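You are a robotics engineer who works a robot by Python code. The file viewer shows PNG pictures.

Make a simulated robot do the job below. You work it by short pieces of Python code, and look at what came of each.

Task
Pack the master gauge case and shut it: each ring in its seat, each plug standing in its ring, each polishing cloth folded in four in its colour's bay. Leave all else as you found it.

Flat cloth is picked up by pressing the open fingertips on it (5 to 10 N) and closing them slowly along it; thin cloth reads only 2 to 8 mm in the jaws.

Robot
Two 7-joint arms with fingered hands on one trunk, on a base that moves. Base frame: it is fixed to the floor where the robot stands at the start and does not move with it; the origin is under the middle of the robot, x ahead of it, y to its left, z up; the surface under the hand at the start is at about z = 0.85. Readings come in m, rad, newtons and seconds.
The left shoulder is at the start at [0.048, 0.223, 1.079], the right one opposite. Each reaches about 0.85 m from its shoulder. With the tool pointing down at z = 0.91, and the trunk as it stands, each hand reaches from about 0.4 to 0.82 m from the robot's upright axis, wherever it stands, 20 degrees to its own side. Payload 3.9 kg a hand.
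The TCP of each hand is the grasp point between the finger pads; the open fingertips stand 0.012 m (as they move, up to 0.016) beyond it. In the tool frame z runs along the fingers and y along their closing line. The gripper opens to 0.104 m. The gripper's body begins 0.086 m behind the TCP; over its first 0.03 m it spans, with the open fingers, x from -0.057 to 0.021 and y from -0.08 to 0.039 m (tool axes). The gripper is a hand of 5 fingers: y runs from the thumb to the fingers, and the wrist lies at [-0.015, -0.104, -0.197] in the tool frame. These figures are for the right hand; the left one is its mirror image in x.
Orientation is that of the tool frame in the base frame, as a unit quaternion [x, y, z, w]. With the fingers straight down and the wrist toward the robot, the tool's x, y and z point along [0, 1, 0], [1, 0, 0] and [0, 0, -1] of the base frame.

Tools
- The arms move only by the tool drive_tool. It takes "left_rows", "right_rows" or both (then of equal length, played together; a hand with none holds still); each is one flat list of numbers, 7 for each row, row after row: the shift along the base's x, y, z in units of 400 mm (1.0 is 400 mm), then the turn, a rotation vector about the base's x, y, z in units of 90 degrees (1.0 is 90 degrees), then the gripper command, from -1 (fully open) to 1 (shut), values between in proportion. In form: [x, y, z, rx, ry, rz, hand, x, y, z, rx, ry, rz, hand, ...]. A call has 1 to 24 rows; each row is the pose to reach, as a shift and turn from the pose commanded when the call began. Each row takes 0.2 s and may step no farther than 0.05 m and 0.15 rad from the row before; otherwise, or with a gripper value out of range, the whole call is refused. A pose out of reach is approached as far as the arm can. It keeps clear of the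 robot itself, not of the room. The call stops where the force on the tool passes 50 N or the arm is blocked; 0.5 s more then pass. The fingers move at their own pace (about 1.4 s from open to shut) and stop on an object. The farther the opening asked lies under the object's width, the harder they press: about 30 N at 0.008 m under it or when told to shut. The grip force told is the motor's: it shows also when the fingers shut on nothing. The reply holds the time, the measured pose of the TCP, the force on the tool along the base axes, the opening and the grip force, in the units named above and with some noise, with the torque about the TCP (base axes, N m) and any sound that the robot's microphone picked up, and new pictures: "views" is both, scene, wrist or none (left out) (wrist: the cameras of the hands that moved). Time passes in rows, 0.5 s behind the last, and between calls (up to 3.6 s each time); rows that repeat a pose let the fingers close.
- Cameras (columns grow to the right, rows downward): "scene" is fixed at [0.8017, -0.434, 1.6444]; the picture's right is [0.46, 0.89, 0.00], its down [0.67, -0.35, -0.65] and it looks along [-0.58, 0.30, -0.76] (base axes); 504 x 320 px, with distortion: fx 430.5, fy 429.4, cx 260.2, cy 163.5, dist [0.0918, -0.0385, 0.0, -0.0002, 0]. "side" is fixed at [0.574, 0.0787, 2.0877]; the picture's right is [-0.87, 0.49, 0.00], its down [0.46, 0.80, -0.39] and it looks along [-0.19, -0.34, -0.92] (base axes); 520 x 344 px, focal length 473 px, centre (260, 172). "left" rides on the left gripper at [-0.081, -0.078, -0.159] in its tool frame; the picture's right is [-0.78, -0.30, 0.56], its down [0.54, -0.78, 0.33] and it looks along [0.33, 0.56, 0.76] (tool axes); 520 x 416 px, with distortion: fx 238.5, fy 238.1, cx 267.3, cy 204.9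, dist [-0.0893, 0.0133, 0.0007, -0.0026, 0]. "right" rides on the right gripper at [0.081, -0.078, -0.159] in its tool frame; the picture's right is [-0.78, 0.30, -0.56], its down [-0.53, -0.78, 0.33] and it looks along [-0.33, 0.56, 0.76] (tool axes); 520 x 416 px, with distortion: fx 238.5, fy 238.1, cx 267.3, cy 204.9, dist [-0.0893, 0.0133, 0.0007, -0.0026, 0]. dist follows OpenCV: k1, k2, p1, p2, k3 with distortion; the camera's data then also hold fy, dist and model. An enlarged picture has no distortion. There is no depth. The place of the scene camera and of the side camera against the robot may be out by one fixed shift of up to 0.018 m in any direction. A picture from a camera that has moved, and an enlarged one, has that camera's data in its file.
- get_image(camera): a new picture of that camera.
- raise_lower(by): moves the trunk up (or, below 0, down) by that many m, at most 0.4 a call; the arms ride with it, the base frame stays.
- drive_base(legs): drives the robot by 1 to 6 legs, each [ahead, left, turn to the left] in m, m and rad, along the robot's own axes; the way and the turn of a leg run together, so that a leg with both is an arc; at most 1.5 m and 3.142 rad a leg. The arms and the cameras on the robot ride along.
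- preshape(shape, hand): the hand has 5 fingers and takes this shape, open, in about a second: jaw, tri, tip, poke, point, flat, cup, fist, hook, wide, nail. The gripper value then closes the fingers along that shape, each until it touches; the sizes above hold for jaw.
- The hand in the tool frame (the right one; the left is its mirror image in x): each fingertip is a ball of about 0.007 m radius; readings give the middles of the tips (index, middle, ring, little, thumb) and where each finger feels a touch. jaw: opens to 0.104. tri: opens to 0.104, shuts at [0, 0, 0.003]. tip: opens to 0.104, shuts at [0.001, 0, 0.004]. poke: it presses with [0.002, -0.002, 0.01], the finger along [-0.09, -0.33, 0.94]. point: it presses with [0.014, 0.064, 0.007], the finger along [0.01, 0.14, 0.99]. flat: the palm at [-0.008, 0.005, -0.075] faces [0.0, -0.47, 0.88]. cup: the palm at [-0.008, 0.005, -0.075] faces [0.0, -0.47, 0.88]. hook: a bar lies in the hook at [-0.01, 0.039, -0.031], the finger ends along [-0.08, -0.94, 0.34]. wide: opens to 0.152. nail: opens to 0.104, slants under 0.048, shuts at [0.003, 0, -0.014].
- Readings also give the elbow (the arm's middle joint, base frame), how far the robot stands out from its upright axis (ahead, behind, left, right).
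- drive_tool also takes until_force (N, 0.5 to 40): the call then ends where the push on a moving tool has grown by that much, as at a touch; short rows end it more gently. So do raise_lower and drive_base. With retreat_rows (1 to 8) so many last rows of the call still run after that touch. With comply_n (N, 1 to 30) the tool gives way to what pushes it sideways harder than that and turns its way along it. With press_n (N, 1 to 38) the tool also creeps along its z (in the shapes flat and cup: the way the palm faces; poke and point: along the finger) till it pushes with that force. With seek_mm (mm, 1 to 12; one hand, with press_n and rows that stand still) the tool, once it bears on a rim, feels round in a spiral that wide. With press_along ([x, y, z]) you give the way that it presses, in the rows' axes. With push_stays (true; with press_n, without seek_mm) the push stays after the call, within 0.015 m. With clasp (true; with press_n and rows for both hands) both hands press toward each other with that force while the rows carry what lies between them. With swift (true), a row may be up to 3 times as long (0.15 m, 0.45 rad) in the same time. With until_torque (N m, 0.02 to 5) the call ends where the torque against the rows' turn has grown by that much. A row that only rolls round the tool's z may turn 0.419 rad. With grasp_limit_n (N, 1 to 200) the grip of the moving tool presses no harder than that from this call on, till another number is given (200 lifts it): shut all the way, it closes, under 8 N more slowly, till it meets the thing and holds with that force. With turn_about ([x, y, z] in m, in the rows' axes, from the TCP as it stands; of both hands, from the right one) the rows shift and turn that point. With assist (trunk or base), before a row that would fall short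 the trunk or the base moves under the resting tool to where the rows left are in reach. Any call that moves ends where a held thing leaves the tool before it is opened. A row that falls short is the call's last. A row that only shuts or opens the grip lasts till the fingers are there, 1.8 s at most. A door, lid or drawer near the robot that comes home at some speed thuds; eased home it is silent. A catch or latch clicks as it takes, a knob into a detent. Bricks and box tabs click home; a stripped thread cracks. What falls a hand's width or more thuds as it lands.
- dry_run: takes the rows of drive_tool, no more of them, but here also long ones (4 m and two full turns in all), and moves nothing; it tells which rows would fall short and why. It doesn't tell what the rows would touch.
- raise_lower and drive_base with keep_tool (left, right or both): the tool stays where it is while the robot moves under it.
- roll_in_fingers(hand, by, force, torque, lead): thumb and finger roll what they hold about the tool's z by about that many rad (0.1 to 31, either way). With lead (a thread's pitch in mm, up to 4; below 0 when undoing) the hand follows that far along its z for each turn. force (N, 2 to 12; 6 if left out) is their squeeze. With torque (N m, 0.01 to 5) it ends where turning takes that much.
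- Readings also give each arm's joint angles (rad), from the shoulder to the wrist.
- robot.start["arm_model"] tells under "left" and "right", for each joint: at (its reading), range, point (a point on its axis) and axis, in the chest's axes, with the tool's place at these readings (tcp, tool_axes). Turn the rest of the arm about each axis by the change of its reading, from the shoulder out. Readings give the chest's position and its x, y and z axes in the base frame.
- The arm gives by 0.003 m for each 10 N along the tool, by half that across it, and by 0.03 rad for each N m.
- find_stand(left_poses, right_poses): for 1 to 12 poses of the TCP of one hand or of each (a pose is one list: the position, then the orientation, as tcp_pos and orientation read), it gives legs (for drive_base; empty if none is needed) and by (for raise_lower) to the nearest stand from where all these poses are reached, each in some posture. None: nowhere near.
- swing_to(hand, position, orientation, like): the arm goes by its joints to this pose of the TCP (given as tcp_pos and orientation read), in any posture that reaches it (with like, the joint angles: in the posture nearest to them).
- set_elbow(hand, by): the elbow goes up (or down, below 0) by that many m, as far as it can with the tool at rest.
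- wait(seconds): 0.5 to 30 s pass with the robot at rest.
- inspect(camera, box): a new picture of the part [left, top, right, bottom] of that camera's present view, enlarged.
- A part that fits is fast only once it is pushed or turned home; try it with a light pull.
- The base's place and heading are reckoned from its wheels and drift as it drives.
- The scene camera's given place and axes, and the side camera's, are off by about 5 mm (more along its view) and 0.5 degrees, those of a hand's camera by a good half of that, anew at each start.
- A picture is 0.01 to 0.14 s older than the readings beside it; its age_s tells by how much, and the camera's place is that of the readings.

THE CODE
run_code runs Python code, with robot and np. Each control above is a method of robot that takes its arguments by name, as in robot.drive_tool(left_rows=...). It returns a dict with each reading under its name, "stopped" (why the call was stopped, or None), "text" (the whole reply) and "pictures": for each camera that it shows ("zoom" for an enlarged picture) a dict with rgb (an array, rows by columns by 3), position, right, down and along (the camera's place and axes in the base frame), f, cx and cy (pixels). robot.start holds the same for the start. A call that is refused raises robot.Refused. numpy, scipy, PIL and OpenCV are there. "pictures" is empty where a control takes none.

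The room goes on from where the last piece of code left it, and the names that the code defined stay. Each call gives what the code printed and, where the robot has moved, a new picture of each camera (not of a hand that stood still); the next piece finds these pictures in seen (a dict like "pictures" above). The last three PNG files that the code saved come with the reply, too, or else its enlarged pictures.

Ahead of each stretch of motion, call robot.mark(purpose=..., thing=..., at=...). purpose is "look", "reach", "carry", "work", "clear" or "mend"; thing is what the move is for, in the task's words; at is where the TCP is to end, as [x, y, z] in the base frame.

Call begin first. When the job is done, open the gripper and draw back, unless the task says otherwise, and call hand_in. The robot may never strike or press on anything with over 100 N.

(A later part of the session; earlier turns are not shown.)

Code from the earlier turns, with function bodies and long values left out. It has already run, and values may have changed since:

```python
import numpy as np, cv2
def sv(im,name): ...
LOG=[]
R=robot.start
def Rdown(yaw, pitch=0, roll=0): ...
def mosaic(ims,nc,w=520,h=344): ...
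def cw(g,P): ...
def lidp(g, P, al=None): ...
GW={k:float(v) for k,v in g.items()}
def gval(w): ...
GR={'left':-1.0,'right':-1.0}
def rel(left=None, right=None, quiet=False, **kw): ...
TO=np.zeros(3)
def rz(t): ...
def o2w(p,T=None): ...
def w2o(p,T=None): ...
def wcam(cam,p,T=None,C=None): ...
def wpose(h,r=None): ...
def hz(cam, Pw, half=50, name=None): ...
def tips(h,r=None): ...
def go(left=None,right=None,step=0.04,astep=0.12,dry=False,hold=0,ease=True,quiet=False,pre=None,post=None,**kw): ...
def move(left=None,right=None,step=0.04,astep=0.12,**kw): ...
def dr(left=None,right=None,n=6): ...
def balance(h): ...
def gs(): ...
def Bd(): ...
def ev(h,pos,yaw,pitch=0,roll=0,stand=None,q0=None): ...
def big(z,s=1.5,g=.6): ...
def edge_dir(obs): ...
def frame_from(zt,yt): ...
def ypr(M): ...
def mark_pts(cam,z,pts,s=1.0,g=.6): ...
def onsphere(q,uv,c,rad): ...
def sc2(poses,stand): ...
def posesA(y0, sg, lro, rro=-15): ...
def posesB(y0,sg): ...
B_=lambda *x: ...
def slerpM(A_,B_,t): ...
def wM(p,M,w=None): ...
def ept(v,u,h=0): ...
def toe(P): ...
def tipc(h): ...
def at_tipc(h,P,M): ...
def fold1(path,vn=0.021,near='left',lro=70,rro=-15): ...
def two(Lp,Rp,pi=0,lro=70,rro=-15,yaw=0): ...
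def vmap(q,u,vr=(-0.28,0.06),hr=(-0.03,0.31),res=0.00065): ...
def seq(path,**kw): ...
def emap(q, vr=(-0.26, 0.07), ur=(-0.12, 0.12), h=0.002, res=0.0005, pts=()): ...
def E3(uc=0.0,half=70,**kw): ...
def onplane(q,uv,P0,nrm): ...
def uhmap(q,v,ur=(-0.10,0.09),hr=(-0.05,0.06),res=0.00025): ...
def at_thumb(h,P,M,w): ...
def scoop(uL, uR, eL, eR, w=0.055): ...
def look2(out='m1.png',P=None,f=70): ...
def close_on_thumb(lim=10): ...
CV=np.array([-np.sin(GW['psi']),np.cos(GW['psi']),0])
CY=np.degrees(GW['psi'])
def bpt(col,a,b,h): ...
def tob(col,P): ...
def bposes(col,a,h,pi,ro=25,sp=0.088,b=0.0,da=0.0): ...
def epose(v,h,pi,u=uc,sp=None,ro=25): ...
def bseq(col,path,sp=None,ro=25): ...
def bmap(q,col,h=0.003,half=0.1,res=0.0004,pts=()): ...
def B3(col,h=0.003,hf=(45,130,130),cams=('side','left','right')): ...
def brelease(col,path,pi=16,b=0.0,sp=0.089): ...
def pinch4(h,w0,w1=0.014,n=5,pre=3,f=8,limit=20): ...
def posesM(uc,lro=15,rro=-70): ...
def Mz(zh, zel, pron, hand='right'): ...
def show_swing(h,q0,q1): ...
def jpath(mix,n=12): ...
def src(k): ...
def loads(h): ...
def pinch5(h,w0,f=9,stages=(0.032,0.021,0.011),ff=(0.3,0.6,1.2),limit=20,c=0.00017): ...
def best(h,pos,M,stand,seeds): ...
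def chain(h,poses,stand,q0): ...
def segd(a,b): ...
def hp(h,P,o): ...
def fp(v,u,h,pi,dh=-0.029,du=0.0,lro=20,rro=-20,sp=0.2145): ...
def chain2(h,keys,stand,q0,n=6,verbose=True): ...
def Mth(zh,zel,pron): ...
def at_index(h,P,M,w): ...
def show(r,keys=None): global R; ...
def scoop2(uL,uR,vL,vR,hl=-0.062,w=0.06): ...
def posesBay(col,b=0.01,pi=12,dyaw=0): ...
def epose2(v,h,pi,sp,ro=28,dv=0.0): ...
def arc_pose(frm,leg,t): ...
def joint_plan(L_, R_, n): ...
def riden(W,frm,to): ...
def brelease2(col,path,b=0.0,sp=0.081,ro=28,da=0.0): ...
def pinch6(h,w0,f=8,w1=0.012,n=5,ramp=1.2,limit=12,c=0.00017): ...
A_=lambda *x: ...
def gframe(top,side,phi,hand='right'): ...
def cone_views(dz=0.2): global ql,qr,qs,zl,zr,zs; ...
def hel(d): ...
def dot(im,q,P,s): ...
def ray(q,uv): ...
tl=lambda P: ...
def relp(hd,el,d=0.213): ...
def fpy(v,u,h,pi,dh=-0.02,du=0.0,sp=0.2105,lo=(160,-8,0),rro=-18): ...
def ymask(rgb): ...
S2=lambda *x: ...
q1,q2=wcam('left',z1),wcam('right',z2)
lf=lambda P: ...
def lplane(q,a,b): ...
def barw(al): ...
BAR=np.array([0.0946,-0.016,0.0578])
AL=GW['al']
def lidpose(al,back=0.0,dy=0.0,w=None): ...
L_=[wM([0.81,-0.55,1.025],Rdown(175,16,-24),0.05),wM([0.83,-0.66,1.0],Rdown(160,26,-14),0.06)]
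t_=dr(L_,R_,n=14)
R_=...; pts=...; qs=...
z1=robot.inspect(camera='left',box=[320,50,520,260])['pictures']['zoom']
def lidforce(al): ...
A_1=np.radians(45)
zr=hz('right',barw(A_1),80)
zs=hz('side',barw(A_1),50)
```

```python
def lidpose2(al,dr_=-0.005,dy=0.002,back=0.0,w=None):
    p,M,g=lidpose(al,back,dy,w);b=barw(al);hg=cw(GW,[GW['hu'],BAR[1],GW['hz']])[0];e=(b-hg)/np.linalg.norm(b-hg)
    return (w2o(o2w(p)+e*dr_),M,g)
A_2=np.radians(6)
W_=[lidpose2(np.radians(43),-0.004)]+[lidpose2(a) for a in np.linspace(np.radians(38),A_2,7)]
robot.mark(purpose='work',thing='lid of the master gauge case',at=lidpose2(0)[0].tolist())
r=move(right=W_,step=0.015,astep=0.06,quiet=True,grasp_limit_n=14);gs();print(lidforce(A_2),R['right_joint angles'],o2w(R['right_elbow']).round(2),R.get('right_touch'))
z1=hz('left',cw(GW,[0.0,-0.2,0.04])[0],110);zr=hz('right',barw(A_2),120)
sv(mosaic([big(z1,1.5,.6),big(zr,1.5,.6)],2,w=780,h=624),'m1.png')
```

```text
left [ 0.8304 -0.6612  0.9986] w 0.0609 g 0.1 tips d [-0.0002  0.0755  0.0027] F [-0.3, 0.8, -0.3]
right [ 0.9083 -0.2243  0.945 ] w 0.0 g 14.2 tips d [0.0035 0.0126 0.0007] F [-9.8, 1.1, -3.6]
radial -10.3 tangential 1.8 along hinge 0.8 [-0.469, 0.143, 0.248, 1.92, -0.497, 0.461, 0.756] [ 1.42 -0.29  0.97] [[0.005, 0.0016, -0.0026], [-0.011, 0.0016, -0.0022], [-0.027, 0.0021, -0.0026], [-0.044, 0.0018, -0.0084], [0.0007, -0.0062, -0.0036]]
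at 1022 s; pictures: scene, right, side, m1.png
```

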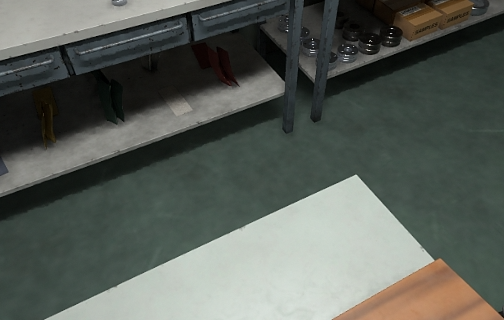

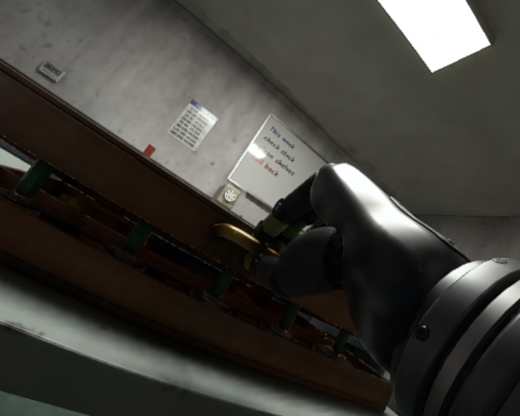

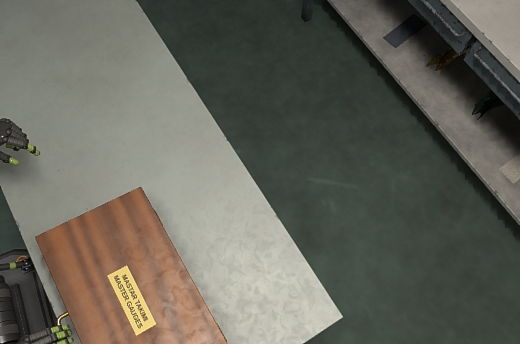

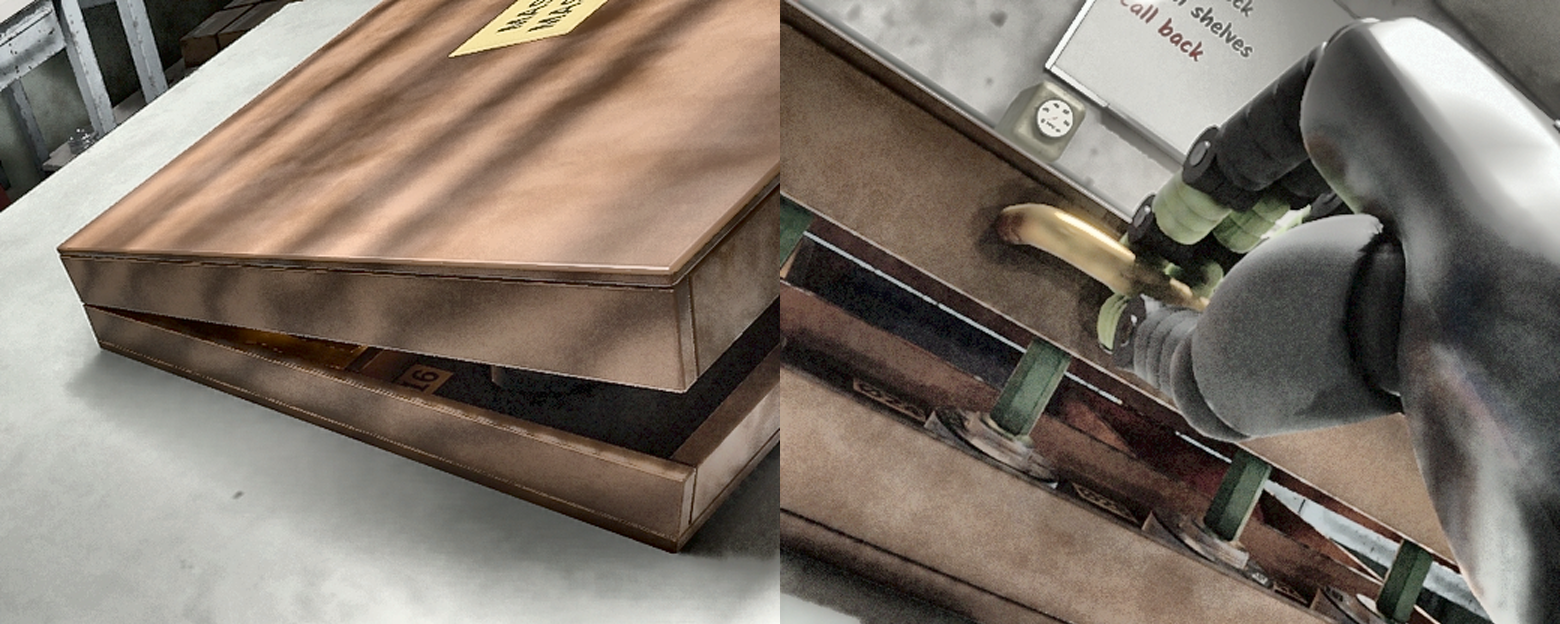

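```python
W_=[lidpose2(np.radians(a),-0.008) for a in(4,2,0,-1.2)]
r=go(right=W_,step=0.004,astep=0.05,ease=False,quiet=True,until_force=6,grasp_limit_n=10);gs();print(lidforce(0),R.get('right_touch'));print([l for l in R['text'].split('\n') if 'sound' in l or 'stop' in l])
pr,Mr=wpose('right');print('bar in tool',(Mr.T@(barw(0)-pr)).round(4))
z1=hz('left',cw(GW,[0.0,-0.2,0.04])[0],110);zr=hz('right',barw(0),120)
sv(mosaic([big(z1,1.5,.6),big(zr,1.5,.6)],2,w=780,h=624),'m1.png')
```

```text
STOPPED: stopped in row 12 (right hand): the force on the tool changed by as much as was asked; the commanded pose now lies on the row's line, as far along as the tool got
left [ 0.8308 -0.6606  1.    ] w 0.0609 g 0.1 tips d [-0.0002  0.0755  0.0027] F [-0.8, 0.3, -0.7]
right [ 0.9112 -0.225   0.9066] w 0.0 g 9.6 tips d [0.0053 0.0133 0.    ] F [-1.1, 2.3, -3.0]
radial -1.4 tangential 2.9 along hinge 2.3 [[0.005, 0.0008, -0.003], [-0.0108, 0.001, -0.0032], [-0.0281, 0.0019, -0.0042], [-0.0438, 0.0016, -0.0088], [0.0008, -0.0069, -0.0052]]
["stopped in row 12 (right hand): the force on the tool changed by as much as was asked; the commanded pose now lies on the row's line, as far along as the tool got"]
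bar in tool [-0.0003 -0.0038 -0.0131]
at 1025 s; pictures: scene, right, side, m1.png
```

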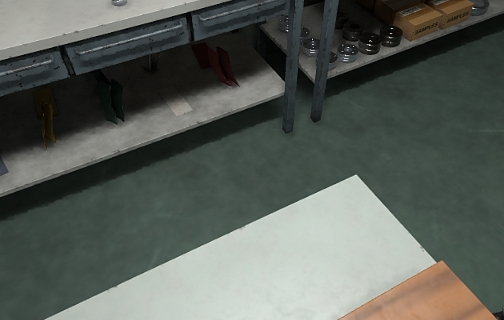

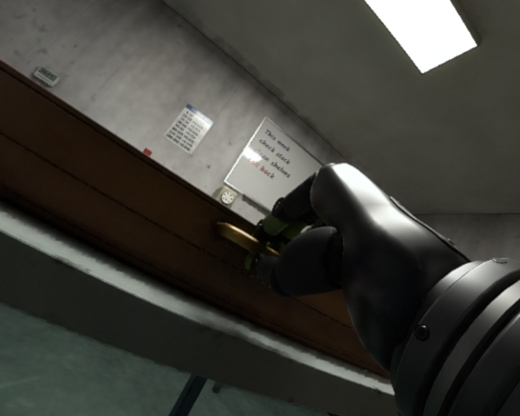

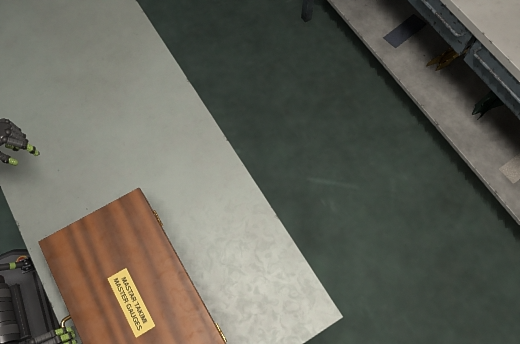

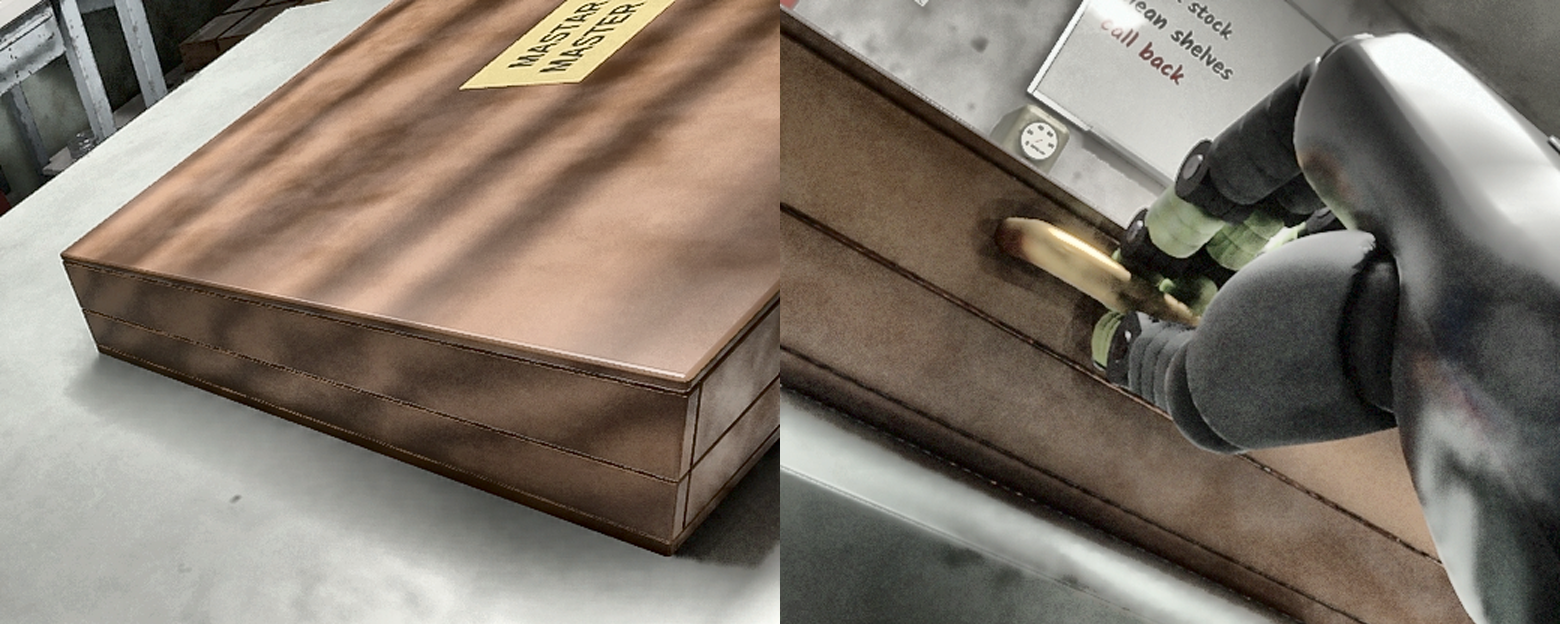

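```python
pr,Mr=wpose('right')
W_=[wM(pr-Mr[:,2]*0.012-Mr[:,1]*0.002,Mr,0.034),wM(pr-Mr[:,2]*0.045-Mr[:,1]*0.002,Mr,0.04),wM([0.985,-0.225,0.965],Rdown(180+CY,62,0),0.06),wM([0.995,-0.215,1.03],Rdown(180+CY,55,0),0.08)]
print(dr(None,W_,n=12));o=chain2('right',[(pr,Mr)]+[(o2w(w[0]),rz(TO[2])@w[1]) for w in W_],Bd(),R['right_joint angles'],n=2)
```

```text
every row is in reach
   [-0.023  0.676  0.059] [-0.45  0.07  0.28  1.77 -0.46  0.65  0.67] err 0.000 lim 0.48 self 0.08 ext 0.43 | worst err 0.000 lim 0.48 [ 1.41 -0.32  0.96]
   [0.008 0.676 0.07 ] [-0.55  0.07  0.3   1.85 -0.45  0.66  0.69] err 0.000 lim 0.47 self 0.08 ext 0.41 | worst err 0.000 lim 0.47 [ 1.44 -0.32  0.98]
   [0.039 0.674 0.115] [-0.75  0.19  0.3   2.15 -0.46  0.39  0.81] err 0.000 lim 0.36 self 0.10 ext 0.34 | worst err 0.000 lim 0.36 [ 1.49 -0.29  1.02]
   [0.049 0.684 0.18 ] [-0.91  0.45  0.39  2.43 -0.38  0.04  0.95] err 0.000 lim 0.09 self 0.14 ext 0.26 | worst err 0.000 lim 0.09 [ 1.52 -0.21  1.07]
at 1025 s; pictures: scene, side
```

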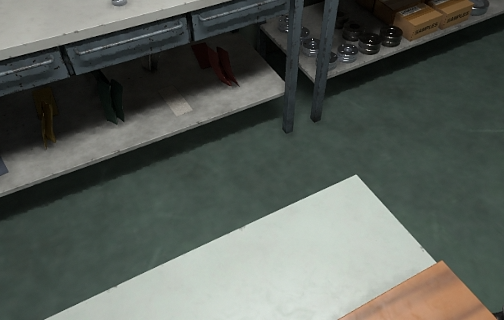

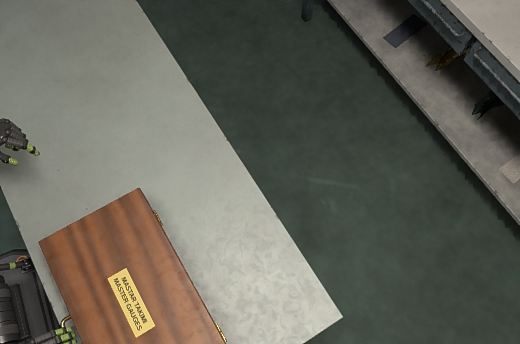

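```python
W_[-1]=wM([0.965,-0.215,1.06],Rdown(180+CY,48,0),0.08)
robot.mark(purpose='clear',thing='lid of the master gauge case',at=W_[-1][0].tolist())
r=move(right=W_,step=0.014,astep=0.07,quiet=True,pre={'right':gval(0.032)},grasp_limit_n=200);gs();print(o2w(R['right_elbow']).round(2))
g0=dict(GW)
zs=hz('side',cw(GW,[-0.08,-0.1,0.05])[0],130);qs=wcam('side',zs);z1=hz('left',cw(GW,[0.0,-0.2,0.04])[0],120);q1=wcam('left',z1)
q2=wcam('right',robot.get_image(camera='right')['pictures']['right'])
pts=list(cw(GW,[(u_,v_,z_) for u_ in(GW['ub'],GW['uf']) for v_ in(-GW['vh'],GW['vh']) for z_ in(0,GW['hw'],GW['hw']+GW['hl'])]))
sv(mosaic([dot(big(z1,1.5,.6),q1,pts,1.5),dot(big(q2,1.5,.6),q2,pts,1.5)],2,w=780,h=624),'m1.png');sv(dot(big(zs,1.5,.7),qs,pts,1.5),'m2.png')
```

```text
17 rows: right hand would fall short: row 17 (row 17: joint 4 at its end (1 is at the shoulder); short by 0.011 m and 0.017 rad; the last pose is in reach with the trunk moved by -0.35 m; with assist the robot looks for a place from which the rows are in reach)
Traceback (most recent call last):
  File "code448", line 3, in <module>
    r=move(right=W_,step=0.014,astep=0.07,quiet=True,pre={'right':gval(0.032)},grasp_limit_n=200);gs();print(o2w(R['right_elbow']).round(2))
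  File "code59", line 13, in move
    if not reach_ok(left,right,step,astep): raise NoReach()
                                            ^^^^^^^^^^^^^^^
NoReach
at 1025 s; pictures: scene, side
```

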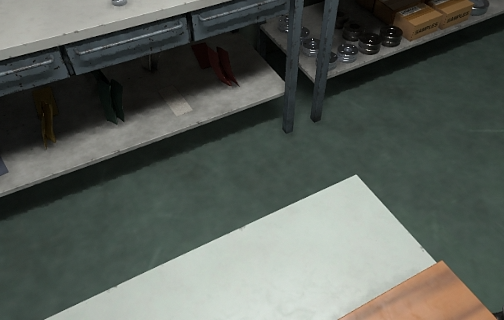

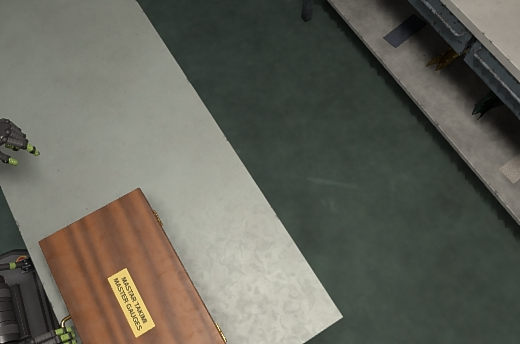

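```python
W_[-2]=wM([0.978,-0.218,0.965],Rdown(180+CY,64,0),0.06);W_[-1]=wM([0.945,-0.19,1.05],Rdown(180+CY,54,0),0.08)
robot.mark(purpose='clear',thing='lid of the master gauge case',at=W_[-1][0].tolist())
r=move(right=W_,step=0.014,astep=0.07,quiet=True,pre={'right':gval(0.032)});gs();print(o2w(R['right_elbow']).round(2))
zs=hz('side',cw(GW,[-0.08,-0.1,0.05])[0],130);qs=wcam('side',zs);z1=hz('left',cw(GW,[0.0,-0.2,0.04])[0],120);q1=wcam('left',z1)
q2=wcam('right',robot.get_image(camera='right')['pictures']['right'])
pts=list(cw(GW,[(u_,v_,z_) for u_ in(GW['ub'],GW['uf']) for v_ in(-GW['vh'],GW['vh']) for z_ in(0,GW['hw'],GW['hw']+GW['hl'])]))
sv(mosaic([dot(big(z1,1.5,.6),q1,pts,1.5),dot(big(q2,1.5,.6),q2,pts,1.5)],2,w=780,h=624),'m1.png');sv(dot(big(zs,1.5,.7),qs,pts,1.5),'m2.png')
print([(l['time'],ln) for l in LOG[-60:] for ln in l['text'].split('\n') if 'sound' in ln or 'out of reach' in ln])
```

```text
left [ 0.8313 -0.6597  0.9998] w 0.0609 g 0.1 tips d [-0.0002  0.0755  0.0027] F [0.3, 0.3, 0.3]
right [ 0.945  -0.1904  1.0492] w 0.0788 g 0.0 tips d [0.0058 0.0951 0.0008] F [-1.0, 0.2, 0.4]
[ 1.47 -0.14  1.07]
[]
at 1030 s; pictures: scene, right, side, m1.png, m2.png
```

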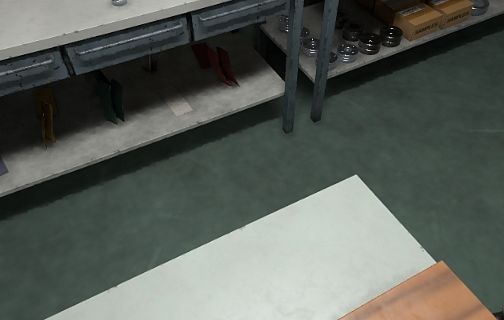

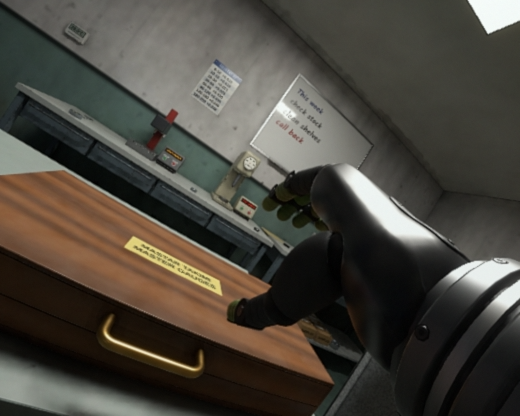

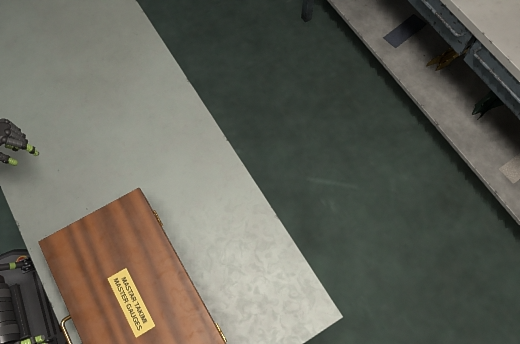

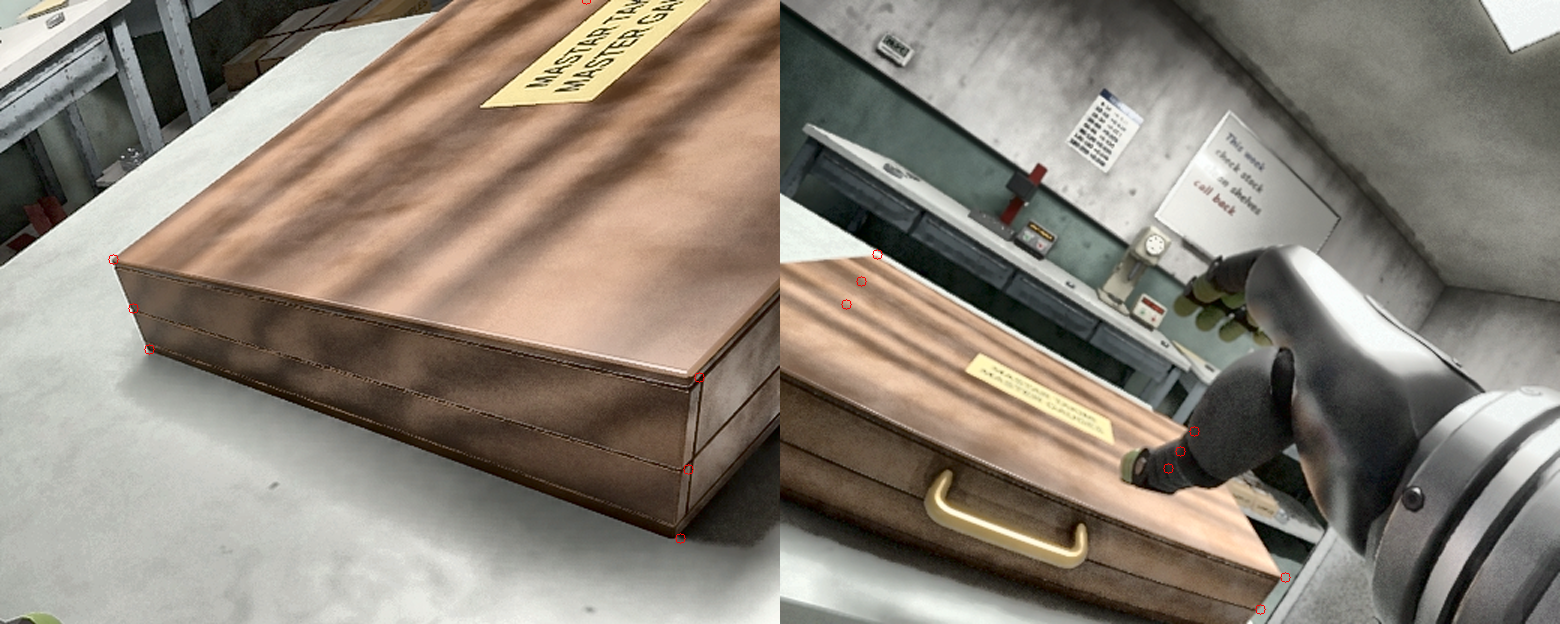

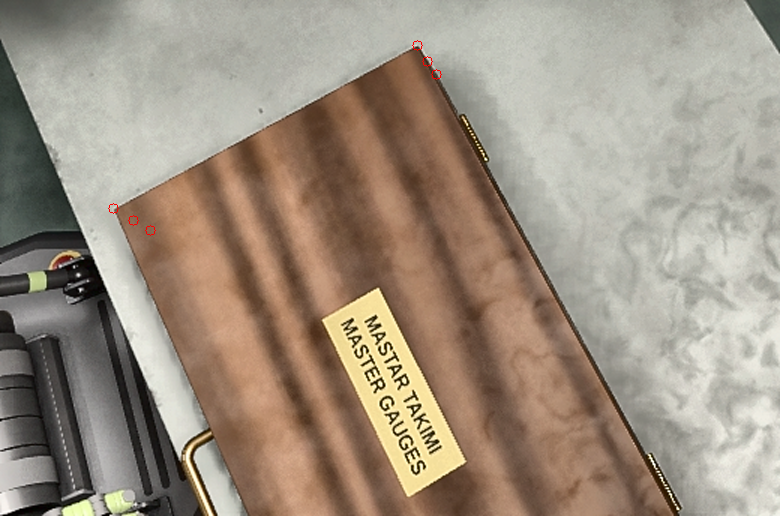

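Request:
hand_in()

```text
Handed in.
```

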